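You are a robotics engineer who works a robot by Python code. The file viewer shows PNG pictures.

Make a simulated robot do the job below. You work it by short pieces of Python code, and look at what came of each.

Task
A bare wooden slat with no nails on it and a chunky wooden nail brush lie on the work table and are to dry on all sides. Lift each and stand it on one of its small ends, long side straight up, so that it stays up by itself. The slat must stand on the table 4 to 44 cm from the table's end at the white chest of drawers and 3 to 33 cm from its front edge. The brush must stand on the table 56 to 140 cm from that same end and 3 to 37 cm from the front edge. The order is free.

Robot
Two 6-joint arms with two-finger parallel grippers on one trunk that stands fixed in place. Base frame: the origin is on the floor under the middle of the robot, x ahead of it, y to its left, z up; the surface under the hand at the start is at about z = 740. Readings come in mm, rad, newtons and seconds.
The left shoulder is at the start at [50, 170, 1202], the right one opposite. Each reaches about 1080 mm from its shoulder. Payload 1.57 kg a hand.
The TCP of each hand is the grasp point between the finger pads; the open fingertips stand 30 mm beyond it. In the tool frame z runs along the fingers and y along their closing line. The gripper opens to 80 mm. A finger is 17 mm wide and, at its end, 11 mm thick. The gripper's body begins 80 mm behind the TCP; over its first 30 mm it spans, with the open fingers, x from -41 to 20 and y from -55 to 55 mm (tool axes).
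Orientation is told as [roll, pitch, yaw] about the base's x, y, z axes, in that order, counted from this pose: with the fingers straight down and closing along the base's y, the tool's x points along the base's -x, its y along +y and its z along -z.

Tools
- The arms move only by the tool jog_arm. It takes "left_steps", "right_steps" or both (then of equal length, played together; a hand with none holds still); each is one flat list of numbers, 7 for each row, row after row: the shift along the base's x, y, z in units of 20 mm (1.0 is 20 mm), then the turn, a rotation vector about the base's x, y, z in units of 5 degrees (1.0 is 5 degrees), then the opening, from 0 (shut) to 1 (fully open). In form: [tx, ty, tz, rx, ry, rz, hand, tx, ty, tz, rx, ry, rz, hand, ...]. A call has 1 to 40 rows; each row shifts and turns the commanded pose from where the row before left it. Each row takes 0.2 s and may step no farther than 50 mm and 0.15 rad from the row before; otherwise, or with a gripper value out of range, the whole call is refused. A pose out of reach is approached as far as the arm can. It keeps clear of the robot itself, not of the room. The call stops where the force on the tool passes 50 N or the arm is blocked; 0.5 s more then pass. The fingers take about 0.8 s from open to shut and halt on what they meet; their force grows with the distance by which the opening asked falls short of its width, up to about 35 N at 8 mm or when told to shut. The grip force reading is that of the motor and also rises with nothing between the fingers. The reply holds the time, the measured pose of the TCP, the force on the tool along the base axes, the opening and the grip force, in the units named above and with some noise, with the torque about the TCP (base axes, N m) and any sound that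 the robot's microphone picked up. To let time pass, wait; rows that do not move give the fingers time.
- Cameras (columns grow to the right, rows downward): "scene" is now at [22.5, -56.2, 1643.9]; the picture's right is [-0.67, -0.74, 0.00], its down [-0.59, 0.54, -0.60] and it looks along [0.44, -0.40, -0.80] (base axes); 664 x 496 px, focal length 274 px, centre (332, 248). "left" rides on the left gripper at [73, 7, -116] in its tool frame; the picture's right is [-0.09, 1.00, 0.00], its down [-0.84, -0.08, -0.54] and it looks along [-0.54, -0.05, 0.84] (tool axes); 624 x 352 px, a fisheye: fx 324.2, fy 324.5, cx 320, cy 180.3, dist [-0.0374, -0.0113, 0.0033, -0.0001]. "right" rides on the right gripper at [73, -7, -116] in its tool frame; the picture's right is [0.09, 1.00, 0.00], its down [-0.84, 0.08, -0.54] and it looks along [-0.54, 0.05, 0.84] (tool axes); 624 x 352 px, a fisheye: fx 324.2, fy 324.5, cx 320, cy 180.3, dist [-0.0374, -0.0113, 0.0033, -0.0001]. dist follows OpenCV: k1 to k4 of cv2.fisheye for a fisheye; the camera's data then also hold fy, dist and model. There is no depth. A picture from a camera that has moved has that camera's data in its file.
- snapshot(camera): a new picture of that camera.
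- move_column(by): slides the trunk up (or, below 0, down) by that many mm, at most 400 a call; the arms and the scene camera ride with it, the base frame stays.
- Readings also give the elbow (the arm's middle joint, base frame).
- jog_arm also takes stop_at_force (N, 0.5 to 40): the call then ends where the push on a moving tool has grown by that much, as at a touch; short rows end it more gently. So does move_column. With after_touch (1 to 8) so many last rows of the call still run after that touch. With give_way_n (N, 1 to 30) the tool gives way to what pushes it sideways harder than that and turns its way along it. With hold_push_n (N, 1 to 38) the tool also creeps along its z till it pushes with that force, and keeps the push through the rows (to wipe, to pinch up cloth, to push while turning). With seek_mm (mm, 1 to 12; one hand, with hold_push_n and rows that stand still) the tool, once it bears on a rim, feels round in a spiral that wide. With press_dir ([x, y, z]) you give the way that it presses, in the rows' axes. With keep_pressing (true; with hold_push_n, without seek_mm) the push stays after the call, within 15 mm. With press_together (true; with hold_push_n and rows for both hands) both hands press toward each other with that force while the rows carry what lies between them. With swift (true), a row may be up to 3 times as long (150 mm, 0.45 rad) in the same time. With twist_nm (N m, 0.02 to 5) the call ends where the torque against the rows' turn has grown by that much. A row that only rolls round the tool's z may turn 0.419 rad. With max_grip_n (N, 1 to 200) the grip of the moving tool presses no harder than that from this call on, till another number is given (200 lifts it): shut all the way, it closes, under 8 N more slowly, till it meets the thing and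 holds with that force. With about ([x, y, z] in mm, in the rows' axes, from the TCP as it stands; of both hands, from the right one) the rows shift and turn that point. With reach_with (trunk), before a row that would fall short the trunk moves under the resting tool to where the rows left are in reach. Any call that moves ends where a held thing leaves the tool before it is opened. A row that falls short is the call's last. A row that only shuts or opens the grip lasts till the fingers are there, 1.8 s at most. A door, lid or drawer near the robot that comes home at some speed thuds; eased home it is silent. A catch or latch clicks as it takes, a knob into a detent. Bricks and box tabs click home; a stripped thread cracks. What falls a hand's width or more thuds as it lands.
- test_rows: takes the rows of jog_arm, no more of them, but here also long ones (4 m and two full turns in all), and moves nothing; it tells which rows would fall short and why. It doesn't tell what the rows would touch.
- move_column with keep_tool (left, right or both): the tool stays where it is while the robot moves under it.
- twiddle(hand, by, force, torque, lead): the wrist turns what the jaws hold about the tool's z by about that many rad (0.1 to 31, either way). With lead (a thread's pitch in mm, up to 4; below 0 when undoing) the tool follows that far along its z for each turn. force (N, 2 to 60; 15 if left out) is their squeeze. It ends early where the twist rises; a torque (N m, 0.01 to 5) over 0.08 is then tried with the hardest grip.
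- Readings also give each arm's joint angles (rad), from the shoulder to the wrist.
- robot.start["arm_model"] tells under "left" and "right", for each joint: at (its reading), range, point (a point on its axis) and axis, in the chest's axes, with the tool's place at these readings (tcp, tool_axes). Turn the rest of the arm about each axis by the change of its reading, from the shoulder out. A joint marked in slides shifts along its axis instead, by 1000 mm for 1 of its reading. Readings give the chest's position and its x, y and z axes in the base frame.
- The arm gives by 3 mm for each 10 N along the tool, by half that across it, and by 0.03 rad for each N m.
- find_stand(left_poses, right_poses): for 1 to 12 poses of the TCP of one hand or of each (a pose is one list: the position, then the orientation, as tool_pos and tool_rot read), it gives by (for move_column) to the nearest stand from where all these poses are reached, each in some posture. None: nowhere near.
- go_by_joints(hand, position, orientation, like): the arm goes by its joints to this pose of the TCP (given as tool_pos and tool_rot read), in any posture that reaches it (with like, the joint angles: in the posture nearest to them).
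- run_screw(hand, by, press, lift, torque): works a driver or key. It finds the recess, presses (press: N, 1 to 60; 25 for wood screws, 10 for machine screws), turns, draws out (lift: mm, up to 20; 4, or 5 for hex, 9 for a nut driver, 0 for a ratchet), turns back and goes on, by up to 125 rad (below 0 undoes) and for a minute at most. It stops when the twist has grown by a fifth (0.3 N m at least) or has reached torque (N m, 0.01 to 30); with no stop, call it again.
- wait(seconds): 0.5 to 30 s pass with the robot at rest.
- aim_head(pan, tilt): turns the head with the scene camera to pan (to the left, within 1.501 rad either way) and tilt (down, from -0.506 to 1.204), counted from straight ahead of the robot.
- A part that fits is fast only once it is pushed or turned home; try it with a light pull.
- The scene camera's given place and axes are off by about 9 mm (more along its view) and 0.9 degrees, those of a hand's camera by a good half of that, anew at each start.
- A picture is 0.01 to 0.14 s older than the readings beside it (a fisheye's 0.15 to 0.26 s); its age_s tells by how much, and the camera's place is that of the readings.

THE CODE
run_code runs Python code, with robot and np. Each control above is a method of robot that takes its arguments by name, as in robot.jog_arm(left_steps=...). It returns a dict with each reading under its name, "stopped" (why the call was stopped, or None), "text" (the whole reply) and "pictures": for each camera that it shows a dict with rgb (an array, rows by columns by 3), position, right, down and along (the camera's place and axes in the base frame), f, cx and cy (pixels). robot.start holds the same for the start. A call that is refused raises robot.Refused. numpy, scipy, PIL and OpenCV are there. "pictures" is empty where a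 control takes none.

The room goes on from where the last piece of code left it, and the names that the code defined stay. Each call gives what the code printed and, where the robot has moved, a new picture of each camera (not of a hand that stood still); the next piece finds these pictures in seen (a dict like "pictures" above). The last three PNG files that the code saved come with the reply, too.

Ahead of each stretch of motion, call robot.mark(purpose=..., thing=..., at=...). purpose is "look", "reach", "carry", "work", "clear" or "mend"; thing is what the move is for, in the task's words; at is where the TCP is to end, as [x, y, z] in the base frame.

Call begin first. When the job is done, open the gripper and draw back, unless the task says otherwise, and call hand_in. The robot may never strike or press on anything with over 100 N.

Request:
begin()

```text
The code runs in /workdir/runs/start0.
time: 0.0
left_tool_pos: [792.7, 169.2, 979.7]
left_tool_rot: [0.003, 0.001, -0.002]
left_wrist_force: [-0.1, 0.0, 0.1]
left_ft_torque: [-0.03, -0.01, 0.01]
left_opening: 79.8
left_grip_force: 0.2
left_joint angles: [0.0, 0.0, 0.138, 0.204, 0.0, -1.569, 0.0]
left_elbow: [692.6, 169.2, 1203.8]
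right_tool_pos: [448.7, -627.6, 980.2]
right_tool_rot: [-0.001, 0.002, -0.001]
right_wrist_force: [0.3, 0.5, 0.5]
right_ft_torque: [-0.01, 0.02, -0.01]
right_opening: 79.9
right_grip_force: 0.0
right_joint angles: [0.855, 0.0, 0.119, 0.087, 0.0, -1.571, -0.855]
right_elbow: [382.4, -549.6, 1200.7]
trunk travel left (down, up): [-707.0, 263.0]
chest position: [1.7, -0.5, 1200.2]
chest axes: [[1.0, 0.0002, -0.0013], [-0.0002, 1.0, 0.0007], [0.0013, -0.0007, 1.0]]
head pan, tilt: [-0.74, 0.929]
at 0 s; pictures: scene, right, left
```

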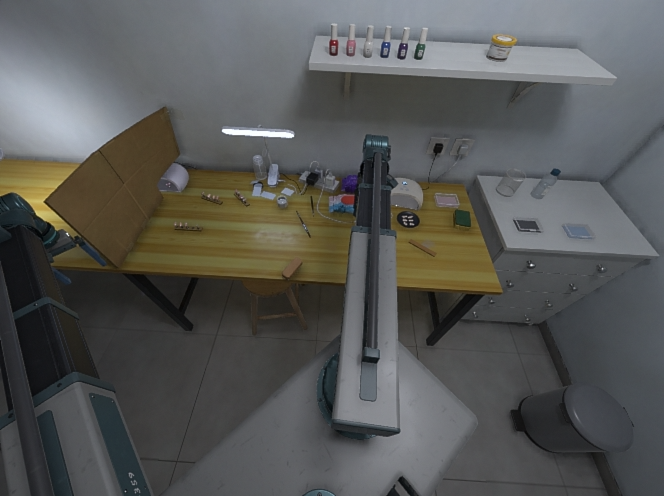

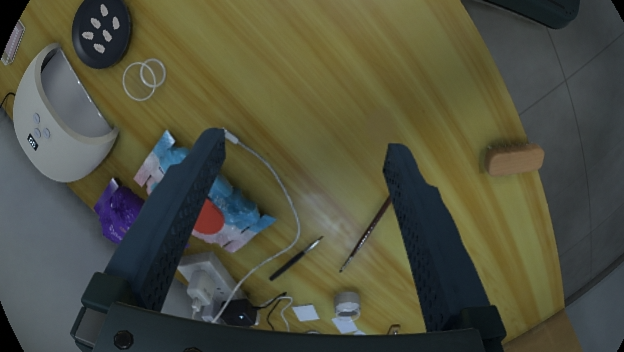

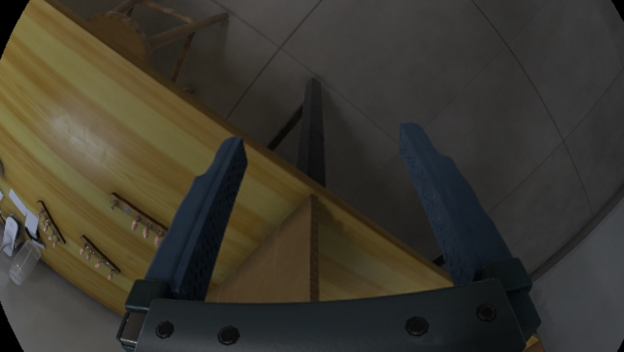

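```python
import cv2, json
from PIL import Image
S=robot.start
print(S.keys())
for k,p in S['pictures'].items():
    print(k,{a:(b if a!='rgb' else b.shape) for a,b in p.items()})
print(json.dumps(S['arm_model'],default=str))
def crop(p,x0,y0,x1,y1,s,name):
    im=Image.fromarray(np.asarray(p['rgb']).astype(np.uint8)).crop((x0,y0,x1,y1))
    im=im.resize((im.width*s,im.height*s),Image.BICUBIC); im.save(name)
sc=S['pictures']['scene']
crop(sc,332,150,532,310,6,'a.png')
crop(sc,150,150,350,310,6,'b.png')
crop(S['pictures']['right'],440,100,600,220,6,'c.png')
```

```text
dict_keys(['stopped', 'text', 'time', 'left_tool_pos', 'left_tool_rot', 'left_wrist_force', 'left_ft_torque', 'left_opening', 'left_grip_force', 'left_joint angles', 'left_elbow', 'right_tool_pos', 'right_tool_rot', 'right_wrist_force', 'right_ft_torque', 'right_opening', 'right_grip_force', 'right_joint angles', 'right_elbow', 'trunk travel left (down, up)', 'chest position', 'chest axes', 'head pan, tilt', 'pictures', 'arm_model'])
scene {'position': array([  22.5,  -56.2, 1643.9]), 'right': array([-6.736e-01, -7.391e-01,  4.000e-04]), 'down': array([-0.5925,  0.5396, -0.5981]), 'along': array([ 0.4419, -0.4031, -0.8014]), 'f': 273.9, 'cx': 332.0, 'cy': 248.0, 'age_s': 0.02, 'rgb': (496, 664, 3)}
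right {'position': array([ 374.6, -633.5, 1097. ]), 'right': array([-9.270e-02,  9.957e-01, -2.000e-04]), 'down': array([0.8378, 0.0781, 0.5403]), 'along': array([ 0.5381,  0.0499, -0.8414]), 'f': 324.2, 'cx': 320.0, 'cy': 180.3, 'fy': 324.5, 'dist': array([-0.0374, -0.0113,  0.0033, -0.0001]), 'model': 'fisheye', 'age_s': 0.201, 'rgb': (352, 624, 3)}
left {'position': array([ 721.5,  176.7, 1096.2]), 'right': array([0.0915, 0.9958, 0.0025]), 'down': array([ 0.8371, -0.0784,  0.5413]), 'along': array([ 0.5392, -0.0474, -0.8408]), 'f': 324.2, 'cx': 320.0, 'cy': 180.3, 'fy': 324.5, 'dist': array([-0.0374, -0.0113,  0.0033, -0.0001]), 'model': 'fisheye', 'age_s': 0.153, 'rgb': (352, 624, 3)}
{"left": {"at": [-0.00017, 0.0, 0.13858, 0.20368, -0.00035, -1.56992, 0.00052], "range": [[-1.8675, 1.8675], [0.0, 0.0], [0.0, 0.24435], [0.0, 0.24435], [-2.86234, 2.86234], [-2.00713, 2.00713], [-3.00197, 3.00197]], "point": [[48.6, 170.8, -109.3], [48.4, 170.8, 0.7], [466.9, 170.8, 1.2], [690.5, 170.8, 1.5], [690.5, 170.8, 1.5], [790.5, 170.7, 1.6], [790.7, 170.7, -63.4]], "axis": [[-0.0013, 0.0007, 1.0], [0.0, 0.0, 0.0], [1.0, -0.0001, 0.0013], [1.0, -0.0001, 0.0013], [-1.0, 0.0001, -0.0013], [-0.0001, -1.0, 0.0004], [-0.0022, 0.0004, 1.0]], "slides": [false, false, true, true, false, false, false], "tcp": [791.0, 170.7, -218.4], "tool_axes": [[-1.0, -0.0004, -0.0022], [-0.0004, 1.0, -0.0004], [0.0022, -0.0004, -1.0]]}, "right": {"at": [0.85504, 0.00017, 0.11868, 0.08674, -0.00035, -1.57027, -0.85504], "range": [[-1.8675, 1.8675], [0.0, 0.0], [0.0, 0.24435], [0.0, 0.24435], [-2.86234, 2.86234], [-2.00713, 2.00713], [-3.00197, 3.00197]], "point": [[48.6, -169.2, -109.1], [48.4, -169.2, 0.9], [310.0, -469.9, 1.5], [380.1, -550.5, 1.6], [380.1, -550.5, 1.6], [445.7, -626.0, 1.7], [445.8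, -626.0, -63.3]], "axis": [[0.0013, -0.0007, -1.0], [0.0, 0.0, 0.0], [0.6562, -0.7546, 0.0014], [0.6562, -0.7546, 0.0014], [0.6562, -0.7546, 0.0014], [-0.7546, -0.6562, -0.0002], [0.0014, -0.0014, -1.0]], "slides": [false, false, true, true, false, false, false], "tcp": [446.0, -626.3, -218.3], "tool_axes": [[-1.0, 0.0, -0.0014], [0.0, 1.0, -0.0014], [0.0014, -0.0014, -1.0]]}}
at 0 s; pictures: a.png, b.png, c.png
```

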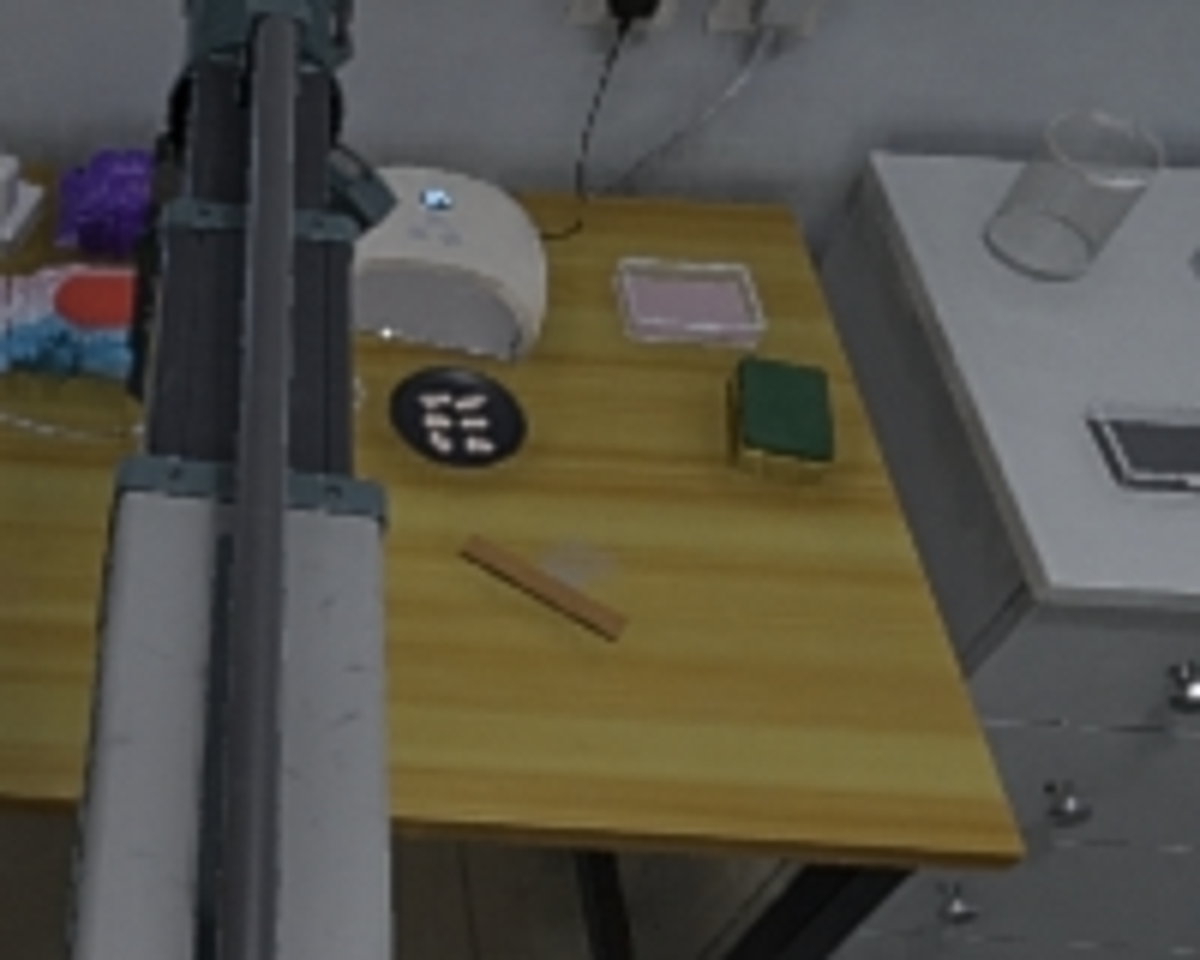

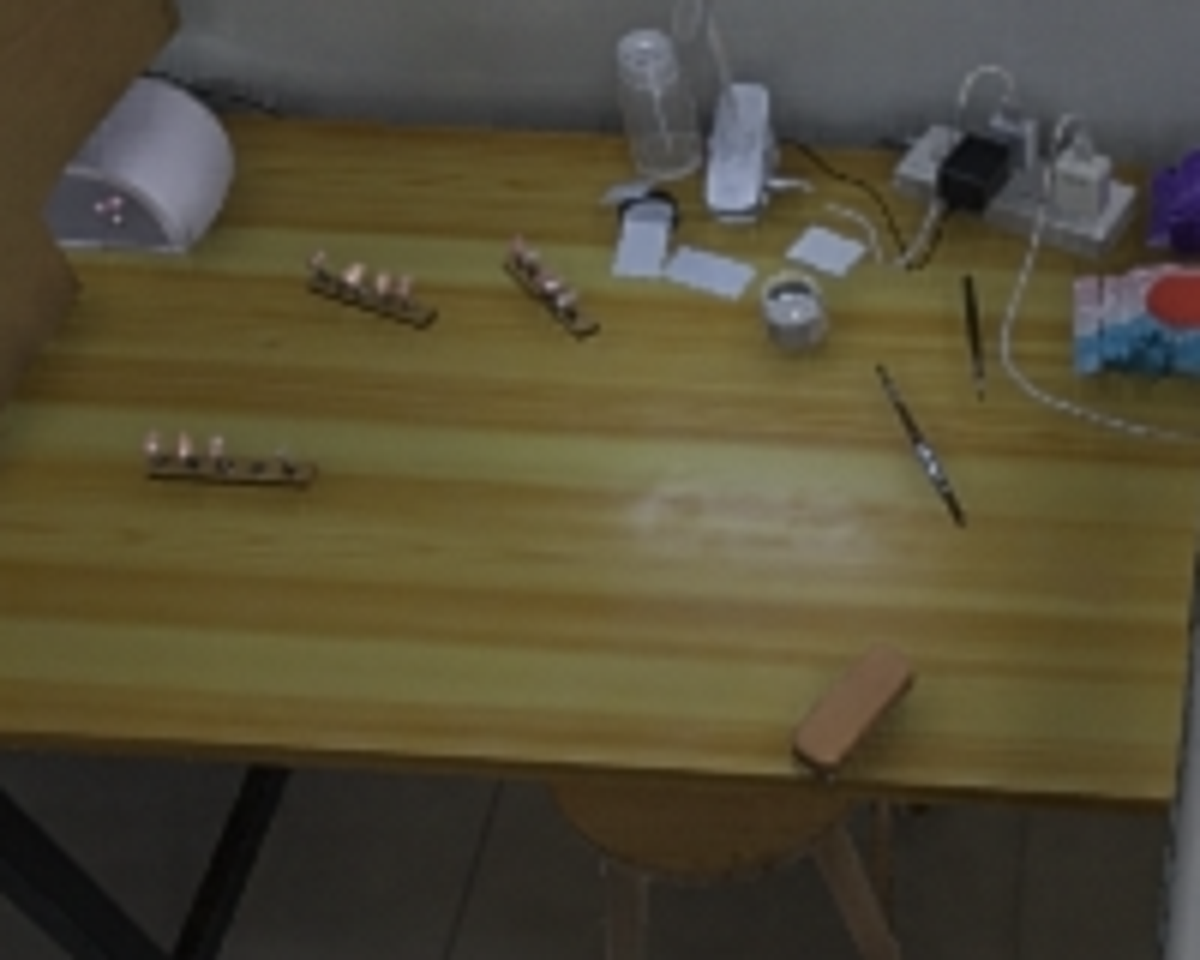

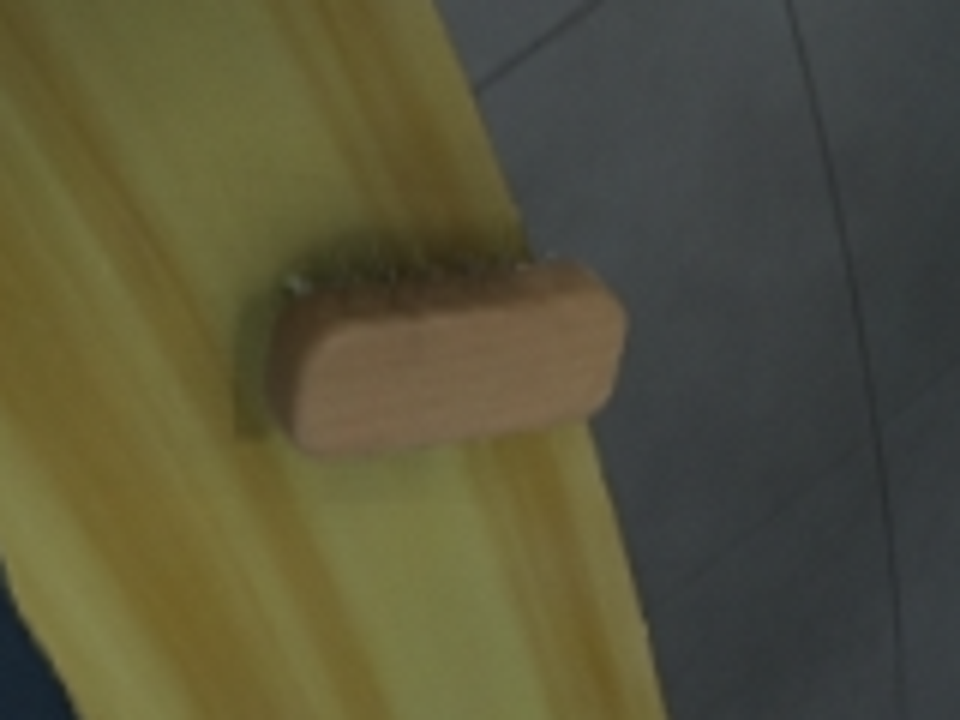

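```python
from scipy.spatial.transform import Rotation as Rot
np.set_printoptions(precision=3,suppress=True,linewidth=160)
def ray(p,u,v):
    if p.get('model')=='fisheye':
        K=np.array([[p['f'],0,p['cx']],[0,p['fy'],p['cy']],[0,0,1.]])
        xd=(u-p['cx'])/p['f']; yd=(v-p['cy'])/p['fy']; rd=np.hypot(xd,yd); th=rd; k=p['dist']
        for i in range(20):
            th=rd/(1+k[0]*th**2+k[1]*th**4+k[2]*th**6+k[3]*th**8)
        d=np.array([np.sin(th)*xd/max(rd,1e-9),np.sin(th)*yd/max(rd,1e-9),np.cos(th)])
    else:
        d=np.array([(u-p['cx'])/p['f'],(v-p['cy'])/p['f'],1.])
    w=d[0]*np.array(p['right'])+d[1]*np.array(p['down'])+d[2]*np.array(p['along'])
    return w/np.linalg.norm(w)
def hit(p,u,v,z):
    d=ray(p,u,v); o=np.array(p['position']); return o+d*(z-o[2])/d[2]
def proj(p,X):
    d=np.array(X,float)-p['position']; c=np.array([d@p['right'],d@p['down'],d@p['along']])
    if p.get('model')=='fisheye':
        r=np.hypot(c[0],c[1]); th=np.arctan2(r,c[2]); k=p['dist']
        t=th*(1+k[0]*th**2+k[1]*th**4+k[2]*th**6+k[3]*th**8)
        return np.array([p['cx']+p['f']*t*c[0]/r,p['cy']+p['fy']*t*c[1]/r])
    return np.array([p['cx']+p['f']*c[0]/c[2],p['cy']+p['f']*c[1]/c[2]])
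def tri(obs):
    A=np.zeros((3,3));b=np.zeros(3)
    for p,u,v in obs:
        d=ray(p,u,v);M=np.eye(3)-np.outer(d,d);A+=M;b+=M@p['position']
    X=np.linalg.solve(A,b); return X,[proj(p,X)-[u,v] for p,u,v in obs]
A=lambda x,y:(332+(x+.5)/6-.5,150+(y+.5)/6-.5)
B=lambda x,y:(150+(x+.5)/6-.5,150+(y+.5)/6-.5)
C=lambda x,y:(440+(x+.5)/6-.5,100+(y+.5)/6-.5)
for n,uv in dict(FR=A(1024,850),BR=A(793,207),F1=A(400,818),F2=B(1160,797),F3=B(0,733),B1=B(240,120),slatA=A(468,545),slatB=A(621,631),sponge=A(780,470),dish=A(458,417)).items():
    print(n,hit(sc,*uv,740))
r0=S['pictures']['right']; l0=S['pictures']['left']
print('brush',hit(sc,*B(897,655),770),hit(sc,*B(812,755),770))
print('brush r',hit(r0,*C(305,390),770),hit(r0,*C(620,360),770))
print(tri([(sc,*B(897,655)),(r0,*C(305,390))]),tri([(sc,*B(812,755)),(r0,*C(620,360))]))
print('edge r',hit(r0,*C(435,0),740),hit(r0,*C(665,715),740))
print('cardboard',hit(sc,120,268,740),hit(sc,163,195,740), hit(l0,312,196,740))
print('edge l',hit(l0,100,35,740),hit(l0,400,240,740))
print(robot.test_rows(right_steps=[0,0,-10,0,0,0,1])['text'])
print(robot.test_rows(right_steps=[0,0,-1,0,0,0,1])['text'])
crop(sc,0,90,200,330,5,'a.png')
crop(l0,0,0,624,352,2,'b.png')
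crop(r0,0,0,624,352,2,'c.png')
```

```text
FR [ -48.505 -840.712  740.   ]
BR [  372.445 -1264.619   740.   ]
F1 [ 223.862 -574.731  740.   ]
F2 [ 373.735 -432.341  740.   ]
F3 [911.163  87.75  740.   ]
B1 [1401.599 -304.674  740.   ]
slatA [ 330.629 -778.872  740.   ]
slatB [ 215.009 -796.129  740.   ]
sponge [  221.409 -1001.85    740.   ]
dish [ 411.604 -870.436  740.   ]
brush [ 551.76  -366.701  770.   ] [ 528.153 -281.475  770.   ]
brush r [ 539.092 -396.192  770.   ] [ 520.161 -305.074  770.   ]
(array([ 559.187, -375.003,  744.869]), [array([1.081, 1.278]), array([-0.041,  4.775])]) (array([ 532.574, -285.642,  753.271]), [array([0.791, 0.901]), array([-0.008,  3.099])])
edge r [ 454.352 -373.109  740.   ] [ 646.845 -185.822  740.   ]
cardboard [1006.189  166.592  740.   ] [1303.63  -124.039  740.   ] [974.003 143.558 740.   ]
edge l [ 703.631 -103.558  740.   ] [1070.64   269.717  740.   ]
right hand would fall short: row 1 (row 1: the arm can't take that pose from this posture; short by 200.0 mm and 0.0 rad; the last pose is in reach with the trunk moved by -200.0 mm; with reach_with the robot looks for a place from which the rows are in reach)
right hand would fall short: row 1 (row 1: the arm can't take that pose from this posture; short by 20.0 mm and 0.0 rad; no clear posture reaches the last pose from here; with reach_with the robot looks for a place from which the rows are in reach)
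at 0 s; pictures: scene, a.png, b.png, c.png
```

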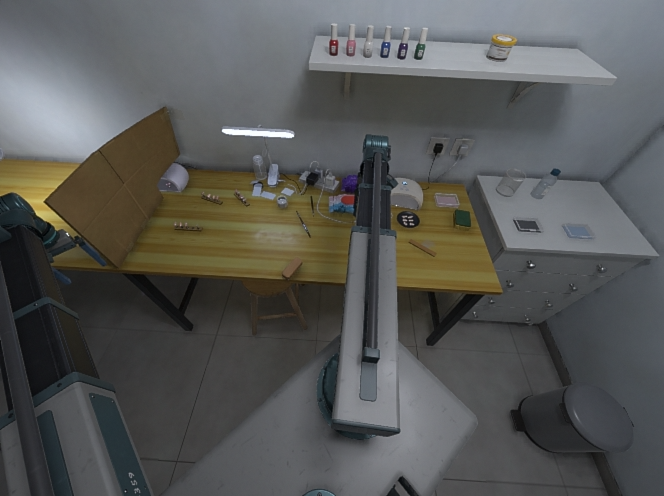

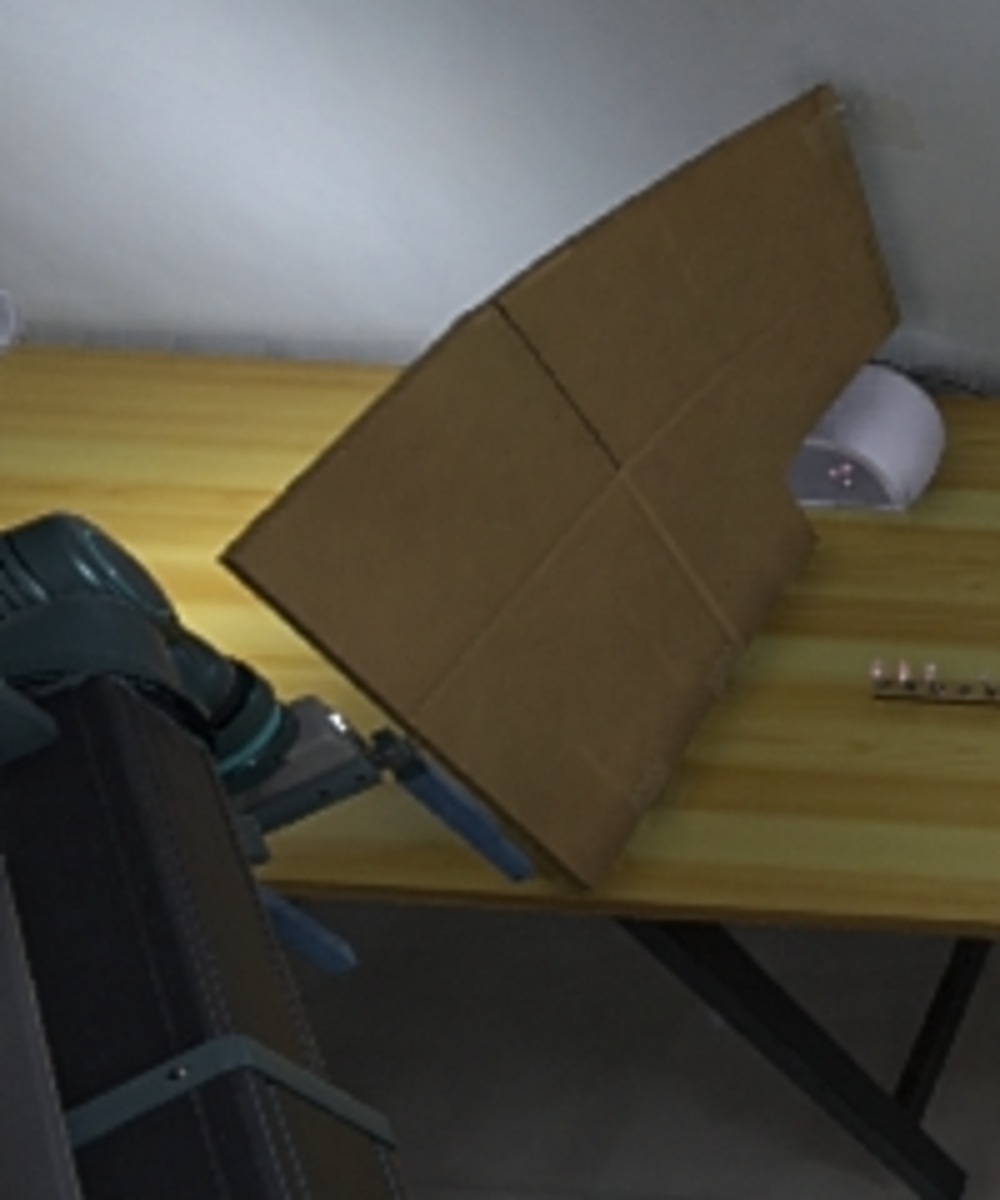

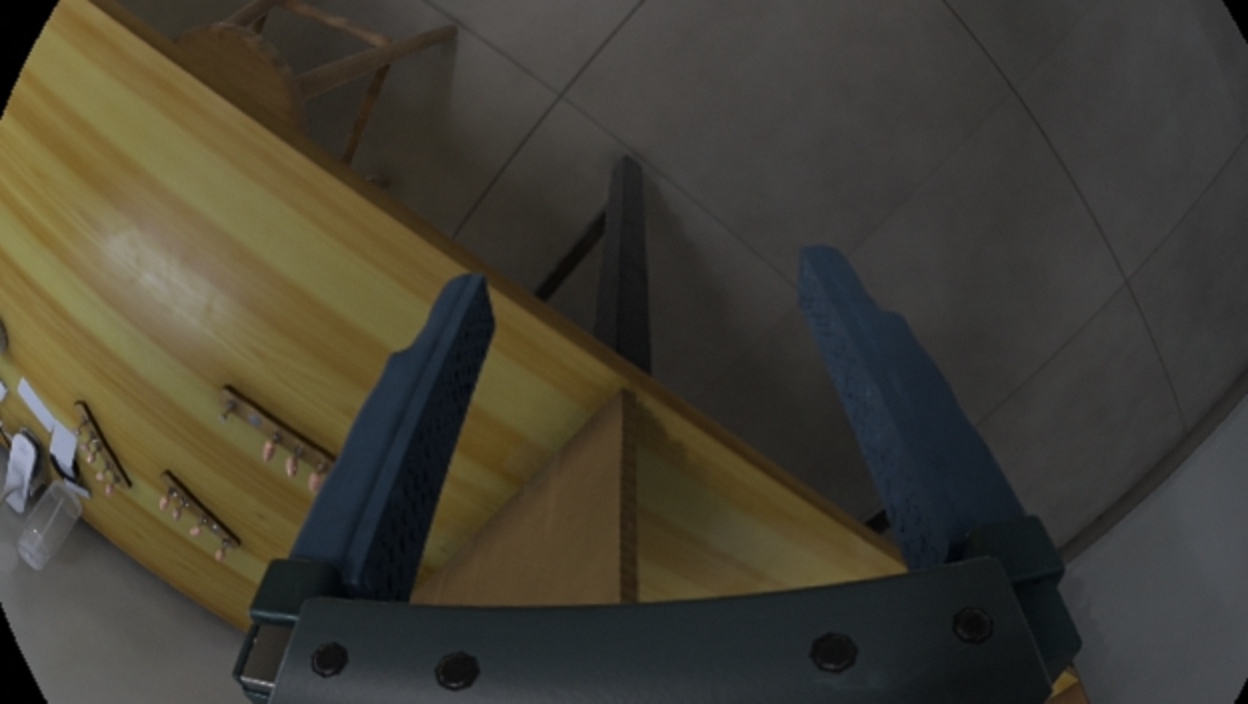

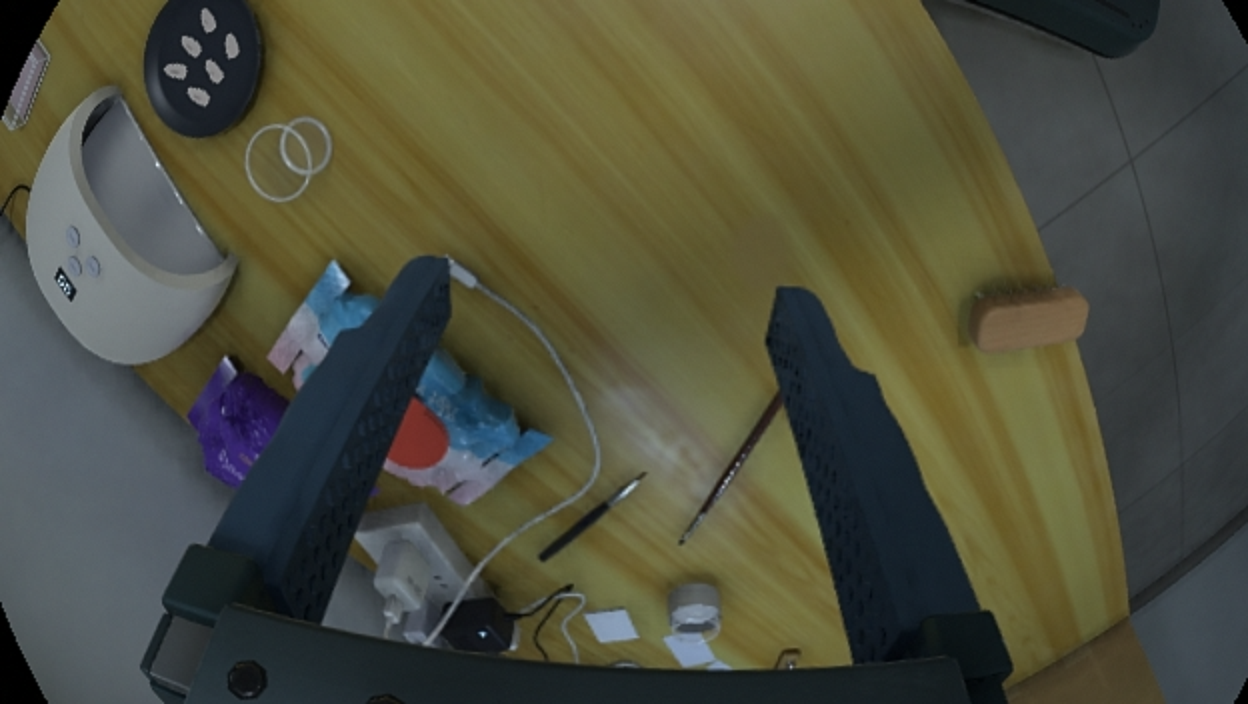

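```python
R0=np.diag([-1.,1,-1]); LW=220.
def Rof(rpy): return Rot.from_euler('xyz',rpy).as_matrix()@R0
def rpyof(R): return Rot.from_matrix(R@R0).as_euler('xyz')
def Rd(p,y,r=0): return Rof(np.radians([r,p,y]))
AM=S['arm_model']['right']
def fk(st):
    q=np.array(st['right_joint angles']);T=np.eye(4)
    for i in range(7):
        ax=np.array(AM['axis'][i]);pt=np.array(AM['point'][i]);d=q[i]-AM['at'][i];M=np.eye(4)
        if np.linalg.norm(ax)<.5: continue
        ax=ax/np.linalg.norm(ax)
        if AM['slides'][i]: M[:3,3]=ax*d*1000
        else:
            M[:3,:3]=Rot.from_rotvec(ax*d).as_matrix();M[:3,3]=pt-M[:3,:3]@pt
        T=T@M
    Cx=np.array(st['chest axes']).T
    return Cx@(T[:3,:3]@AM['tcp']+T[:3,3])+st['chest position'], Cx@T[:3,:3]@np.array(AM['tool_axes']).T
def pose(st): return np.array(st['right_tool_pos'],float),Rof(st['right_tool_rot'])
def info(P,R):
    W=P-LW*R[:,2]; v=W[:2]-[50,-170]; u=np.r_[v/np.linalg.norm(v),0]
    return 'W',W.round(),'rad',round(np.linalg.norm(v)),'bend',round(np.degrees(np.arccos(u@R[:,2])),1)
def path(P0,Ra,xy,Rb,g0,g1=None,vmax=30,wmax=0.1,nmin=3):
    # wrist centre stays at its height; smooth start and end
    if g1 is None:g1=g0
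    W0=P0-LW*Ra[:,2]; W1=np.r_[np.array(xy)[:2]-LW*Rb[:2,2],W0[2]]
    rv=Rot.from_matrix(Rb@Ra.T).as_rotvec()
    for n in range(nmin,41):
        t=np.arange(n+1)/n; s=(1-np.cos(np.pi*t))/2
        Rs=[Rot.from_rotvec(rv*k).as_matrix()@Ra for k in s]
        Ps=np.array([W0+(W1-W0)*k+LW*R[:,2] for k,R in zip(s,Rs)])
        if np.linalg.norm(np.diff(Ps,axis=0),axis=1).max()<=vmax and np.diff(s).max()*np.linalg.norm(rv)<=wmax: break
    rows=[]
    for i in range(n):
        rows+=list((Ps[i+1]-Ps[i])/20)+list(np.degrees(rv*(s[i+1]-s[i]))/5)+[g0+(g1-g0)*s[i+1]]
    return [float(x) for x in rows],Ps,Rs
def avg(cam,n=6):
    rs=[robot.snapshot(camera=cam) for i in range(n)]
    ps=[r['pictures'][cam] for r in rs]; p=dict(ps[-1])
    p['rgb']=np.mean([np.asarray(q['rgb'],float) for q in ps],0)
    for k in('position','right','down','along'): p[k]=np.mean([q[k] for q in ps],0)
    p['rs']=rs
    return p
for z in(950,1050,1150): print('lamp',hit(sc,294,134,z))
sc0=avg('scene'); r0=avg('right')
print(r0['rs'][0].keys()); print(r0['rs'][0]['text'])
print([q['pictures']['right']['position'] for q in r0['rs']])
P,R=pose(S); print(fk(S))
a=np.array([np.cos(np.radians(103)),np.sin(np.radians(103))])
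xy=np.array([532,-346])-13*a
rows,Ps,Rs=path(P,R,xy,Rd(30,-77),1)
print(len(rows)//7,Ps[-1],info(Ps[-1],Rs[-1]))
rows2,Ps2,Rs2=path(Ps[-1],Rs[-1],[570,-460],Rd(-60,-70),1)
print(len(rows2)//7,Ps2[-1],info(Ps2[-1],Rs2[-1]))
print(robot.test_rows(right_steps=rows)['text'])
r1_,_,_=path(P,R,xy,Rd(30,-77),1,vmax=100,wmax=.3)
print(robot.test_rows(right_steps=r1_+rows2)['text'])
crop(sc0,395,225,455,270,16,'a.png');crop(sc0,265,245,325,290,16,'b.png')
```

```text
lamp [1004.546 -715.722  950.   ]
lamp [ 863.021 -620.677 1050.   ]
lamp [ 721.495 -525.631 1150.   ]
dict_keys(['stopped', 'text', 'taken', 'pictures'])
taken
[array([ 374.6, -633.5, 1097. ]), array([ 374.6, -633.5, 1097. ]), array([ 374.6, -633.5, 1097. ]), array([ 374.6, -633.5, 1097. ]), array([ 374.6, -633.5, 1097. ]), array([ 374.6, -633.5, 1097. ])]
(array([ 447.893, -626.808,  980.882]), array([[-1., -0., -0.],
       [-0.,  1.,  0.],
       [ 0.,  0., -1.]]))
23 [ 534.924 -358.667 1009.674] ('W', array([ 560., -466., 1200.]), 'rad', 589, 'bend', np.float64(110.0))
25 [ 570.    -460.    1090.199] ('W', array([ 505., -281., 1200.]), 'rad', 468, 'bend', np.float64(61.3))
every row is in reach
every row is in reach
at 0 s; pictures: scene, a.png, b.png
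```

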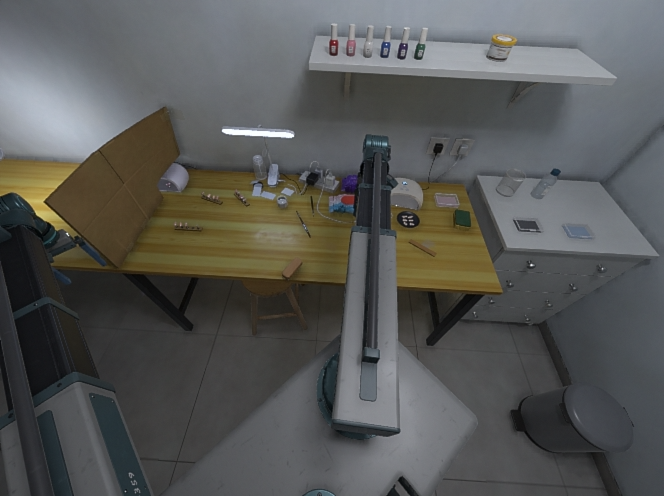

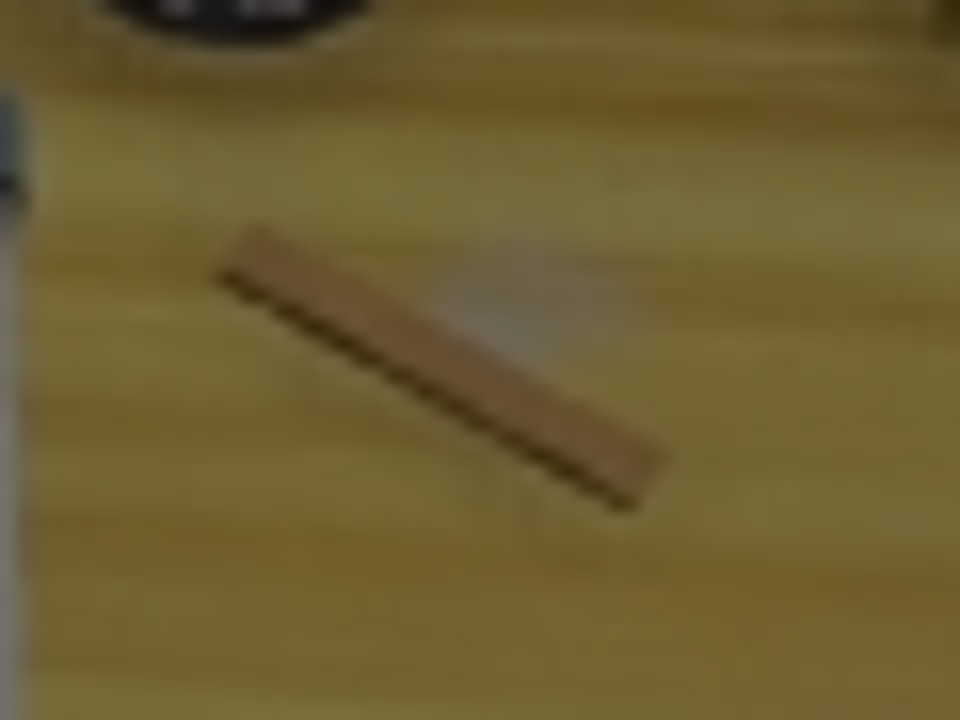

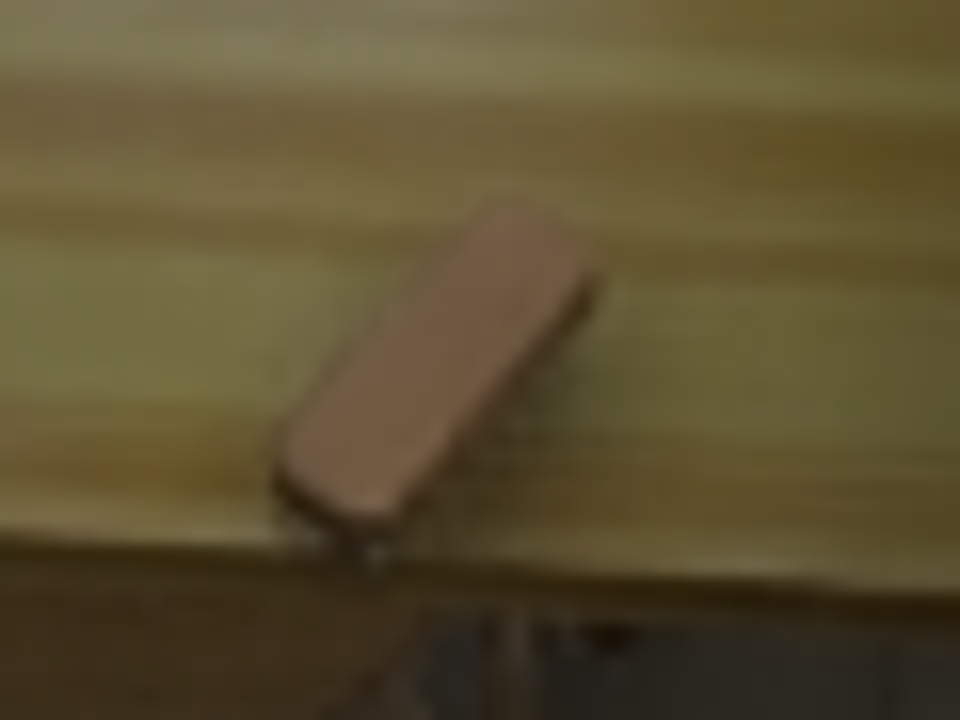

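```python
rows,Ps,Rs=path(P,R,xy,Rd(30,-77),1,vmax=40,wmax=.13)
robot.mark(purpose="reach",thing="nail brush",at=[float(xy[0]),float(xy[1]),775])
st=robot.jog_arm(right_steps=rows); print(st['text'])
print(Ps[-1],rpyof(Rs[-1])); f=fk(st); print(f[0],rpyof(f[1]))
r1=avg('right'); st1=st
print({k:r1[k] for k in('position','right','down','along')})
crop(r1,0,0,624,352,2,'a.png')
```

```text
time: 4.6
left_tool_pos: [792.8, 169.5, 979.6]
left_tool_rot: [0.003, 0.003, -0.002]
left_wrist_force: [-0.6, 0.3, 0.2]
left_ft_torque: [0.0, 0.01, -0.03]
left_opening: 79.8
left_grip_force: 0.0
left_joint angles: [0.0, 0.0, 0.138, 0.204, -0.002, -1.571, 0.0]
left_elbow: [692.6, 169.2, 1203.8]
right_tool_pos: [534.7, -357.3, 1009.6]
right_tool_rot: [-0.006, 0.524, -1.344]
right_wrist_force: [0.3, 0.2, 0.1]
right_ft_torque: [0.0, -0.01, -0.02]
right_opening: 79.9
right_grip_force: 0.1
right_joint angles: [0.524, 0.0, 0.108, 0.079, 0.398, -1.922, 0.89]
right_elbow: [471.1, -413.5, 1202.1]
right joints allow a turn about the tool's z of: [2.094, -3.84]
trunk travel left (down, up): [-707.0, 263.0]
chest position: [1.8, -0.2, 1200.2]
chest axes: [[1.0, 0.0, -0.0014], [0.0, 1.0, 0.0004], [0.0014, -0.0004, 1.0]]
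head pan, tilt: [-0.74, 0.929]
[ 534.924 -358.667 1009.674] [ 0.     0.524 -1.344]
[ 532.9   -355.856 1010.544] [-0.003  0.524 -1.343]
{'position': array([ 527. , -353.9, 1146.9]), 'right': array([0.952, 0.303, 0.043]), 'down': array([ 0.301, -0.952,  0.048]), 'along': array([ 0.056, -0.033, -0.998])}
at 5 s; pictures: scene, right, a.png
```

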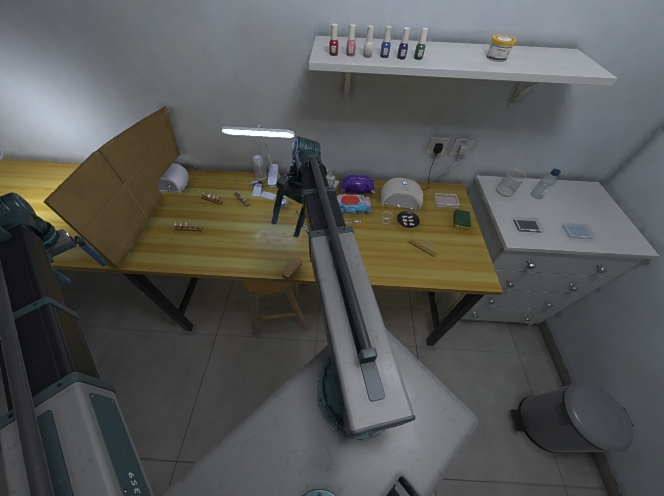

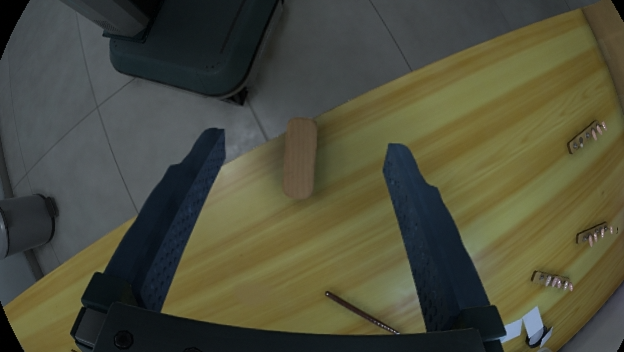

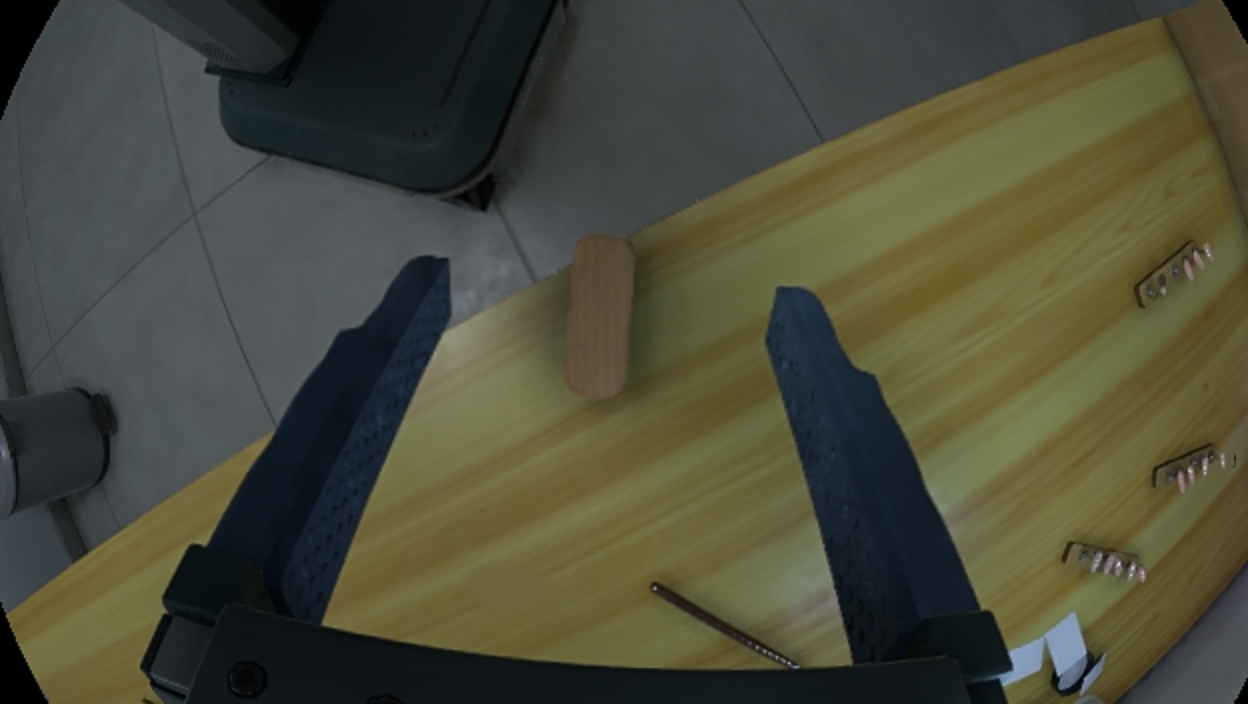

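```python
def cropg(p,x0,y0,x1,y1,s,name,gain=1.5,lines=[],pts=[]):
    im=np.clip(np.asarray(p['rgb'],np.float32)[y0:y1,x0:x1]*gain,0,255)
    im=np.clip(cv2.resize(im,None,fx=s,fy=s,interpolation=cv2.INTER_CUBIC),0,255).astype(np.uint8).copy()
    T=lambda uv:(int(round((uv[0]-x0+.5)*s-.5)),int(round((uv[1]-y0+.5)*s-.5)))
    for L in lines:
        for u,v in zip(L[:-1],L[1:]): cv2.line(im,T(u),T(v),(0,255,0),1)
    for u in pts: cv2.circle(im,T(u),3,(255,0,0),1)
    Image.fromarray(im).save(name)
    return lambda x,y:(x0+(x+.5)/s-.5,y0+(y+.5)/s-.5)
P,R=pose(st1)
Rc=R.T@np.array([r1['right'],r1['down'],r1['along']]).T; tc=R.T@(r1['position']-P); print(Rc.T,tc)
P_,R_=pose(S); print((R_.T@np.array([r0['right'],r0['down'],r0['along']]).T).T,R_.T@(r0['position']-P_))
fl=[[proj(r1,P+R@[x,y,z]) for x,z in[(8.5,-30),(8.5,30),(-8.5,30),(-8.5,-30)]] for y in(-40,40)]
U=cropg(r1,190,100,430,220,6,'a.png',lines=fl)
U0=cropg(r0,190,100,430,220,6,'b.png')
```

```text
[[ 0.092  0.996 -0.002]
 [-0.838  0.076 -0.541]
 [-0.538  0.052  0.841]] [  73.065   -7.436 -116.311]
[[ 0.094  0.996 -0.001]
 [-0.837  0.078 -0.542]
 [-0.54   0.051  0.84 ]] [  74.328   -6.091 -116.646]
at 5 s; pictures: a.png, b.png
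```

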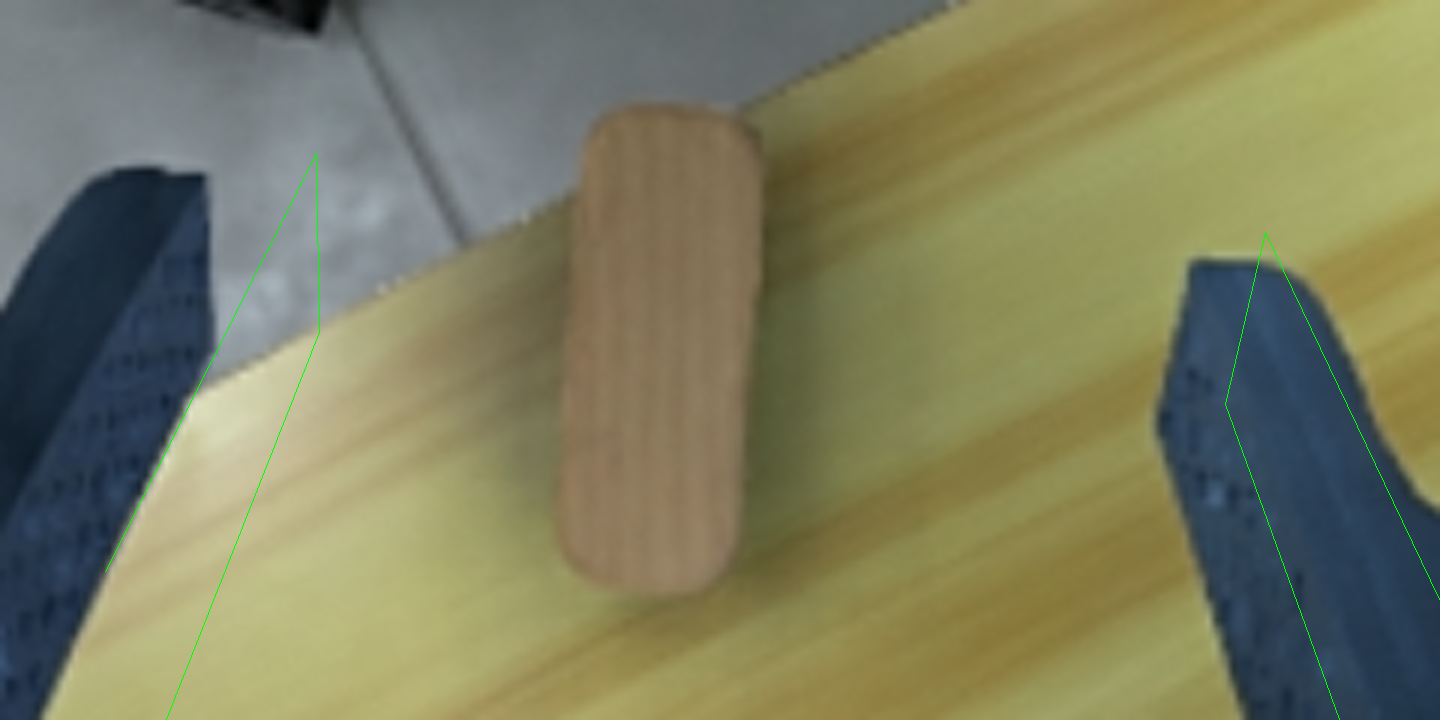

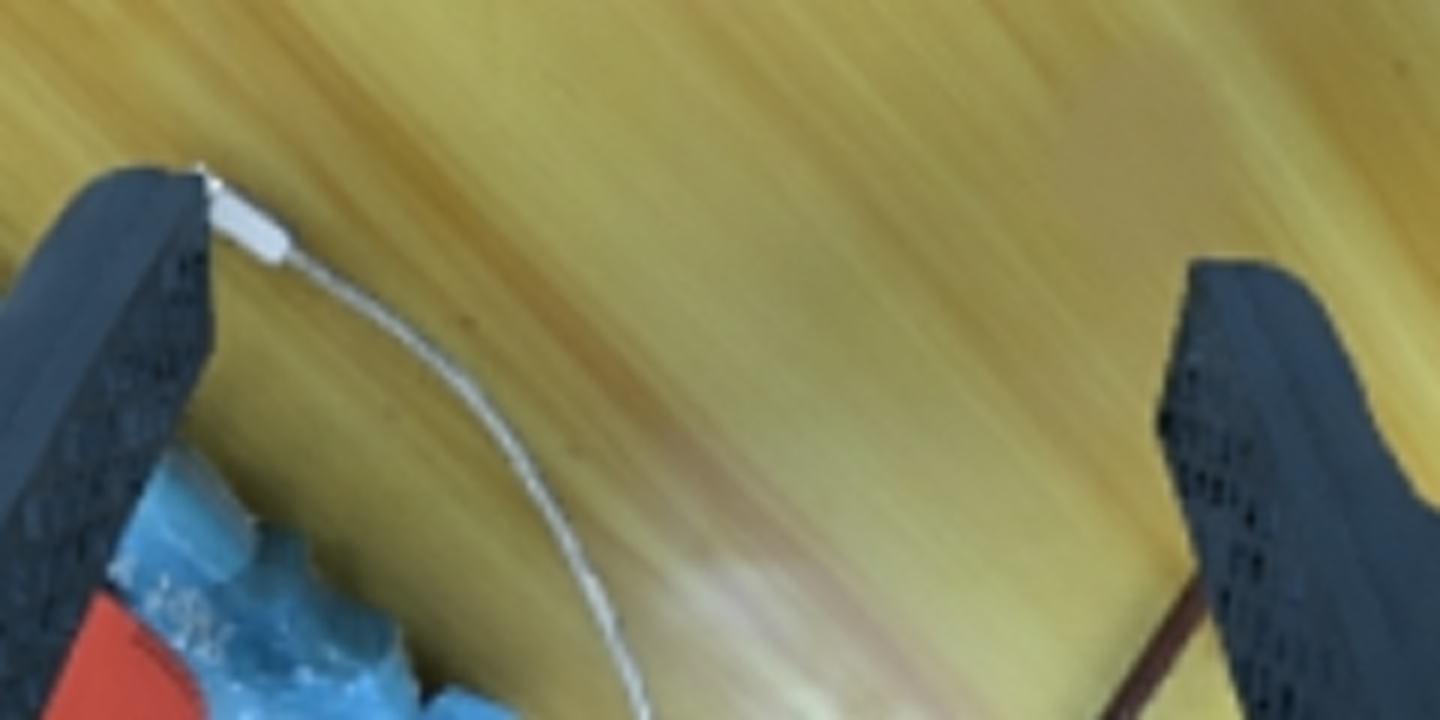

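```python
st=robot.move_column(by=-175); print(st['text']); st2=st
r2=avg('right')
crop(r2,0,0,624,352,2,'a.png')
U2=cropg(r2,220,50,400,260,5,'b.png')
```

```text
time: 7.1
left_tool_pos: [793.4, 170.7, 805.8]
left_tool_rot: [0.003, 0.003, -0.002]
left_wrist_force: [0.2, 0.0, -0.5]
left_ft_torque: [0.01, 0.02, 0.03]
left_opening: 79.8
left_grip_force: 0.1
left_joint angles: [0.0, 0.0, 0.138, 0.204, -0.002, -1.571, 0.0]
left_elbow: [691.6, 168.9, 1026.4]
right_tool_pos: [533.9, -357.0, 835.6]
right_tool_rot: [-0.006, 0.524, -1.344]
right_wrist_force: [0.2, -1.1, 0.5]
right_ft_torque: [-0.01, 0.03, 0.02]
right_opening: 79.9
right_grip_force: 0.1
right_joint angles: [0.525, 0.0, 0.108, 0.079, 0.396, -1.922, 0.888]
right_elbow: [470.0, -413.1, 1025.7]
trunk travel left (down, up): [-532.0, 438.0]
chest position: [1.9, -0.7, 1026.7]
chest axes: [[1.0, 0.0, -0.0013], [0.0, 1.0, 0.0004], [0.0013, -0.0004, 1.0]]
head pan, tilt: [-0.74, 0.929]
at 7 s; pictures: scene, right, left, a.png, b.png
```

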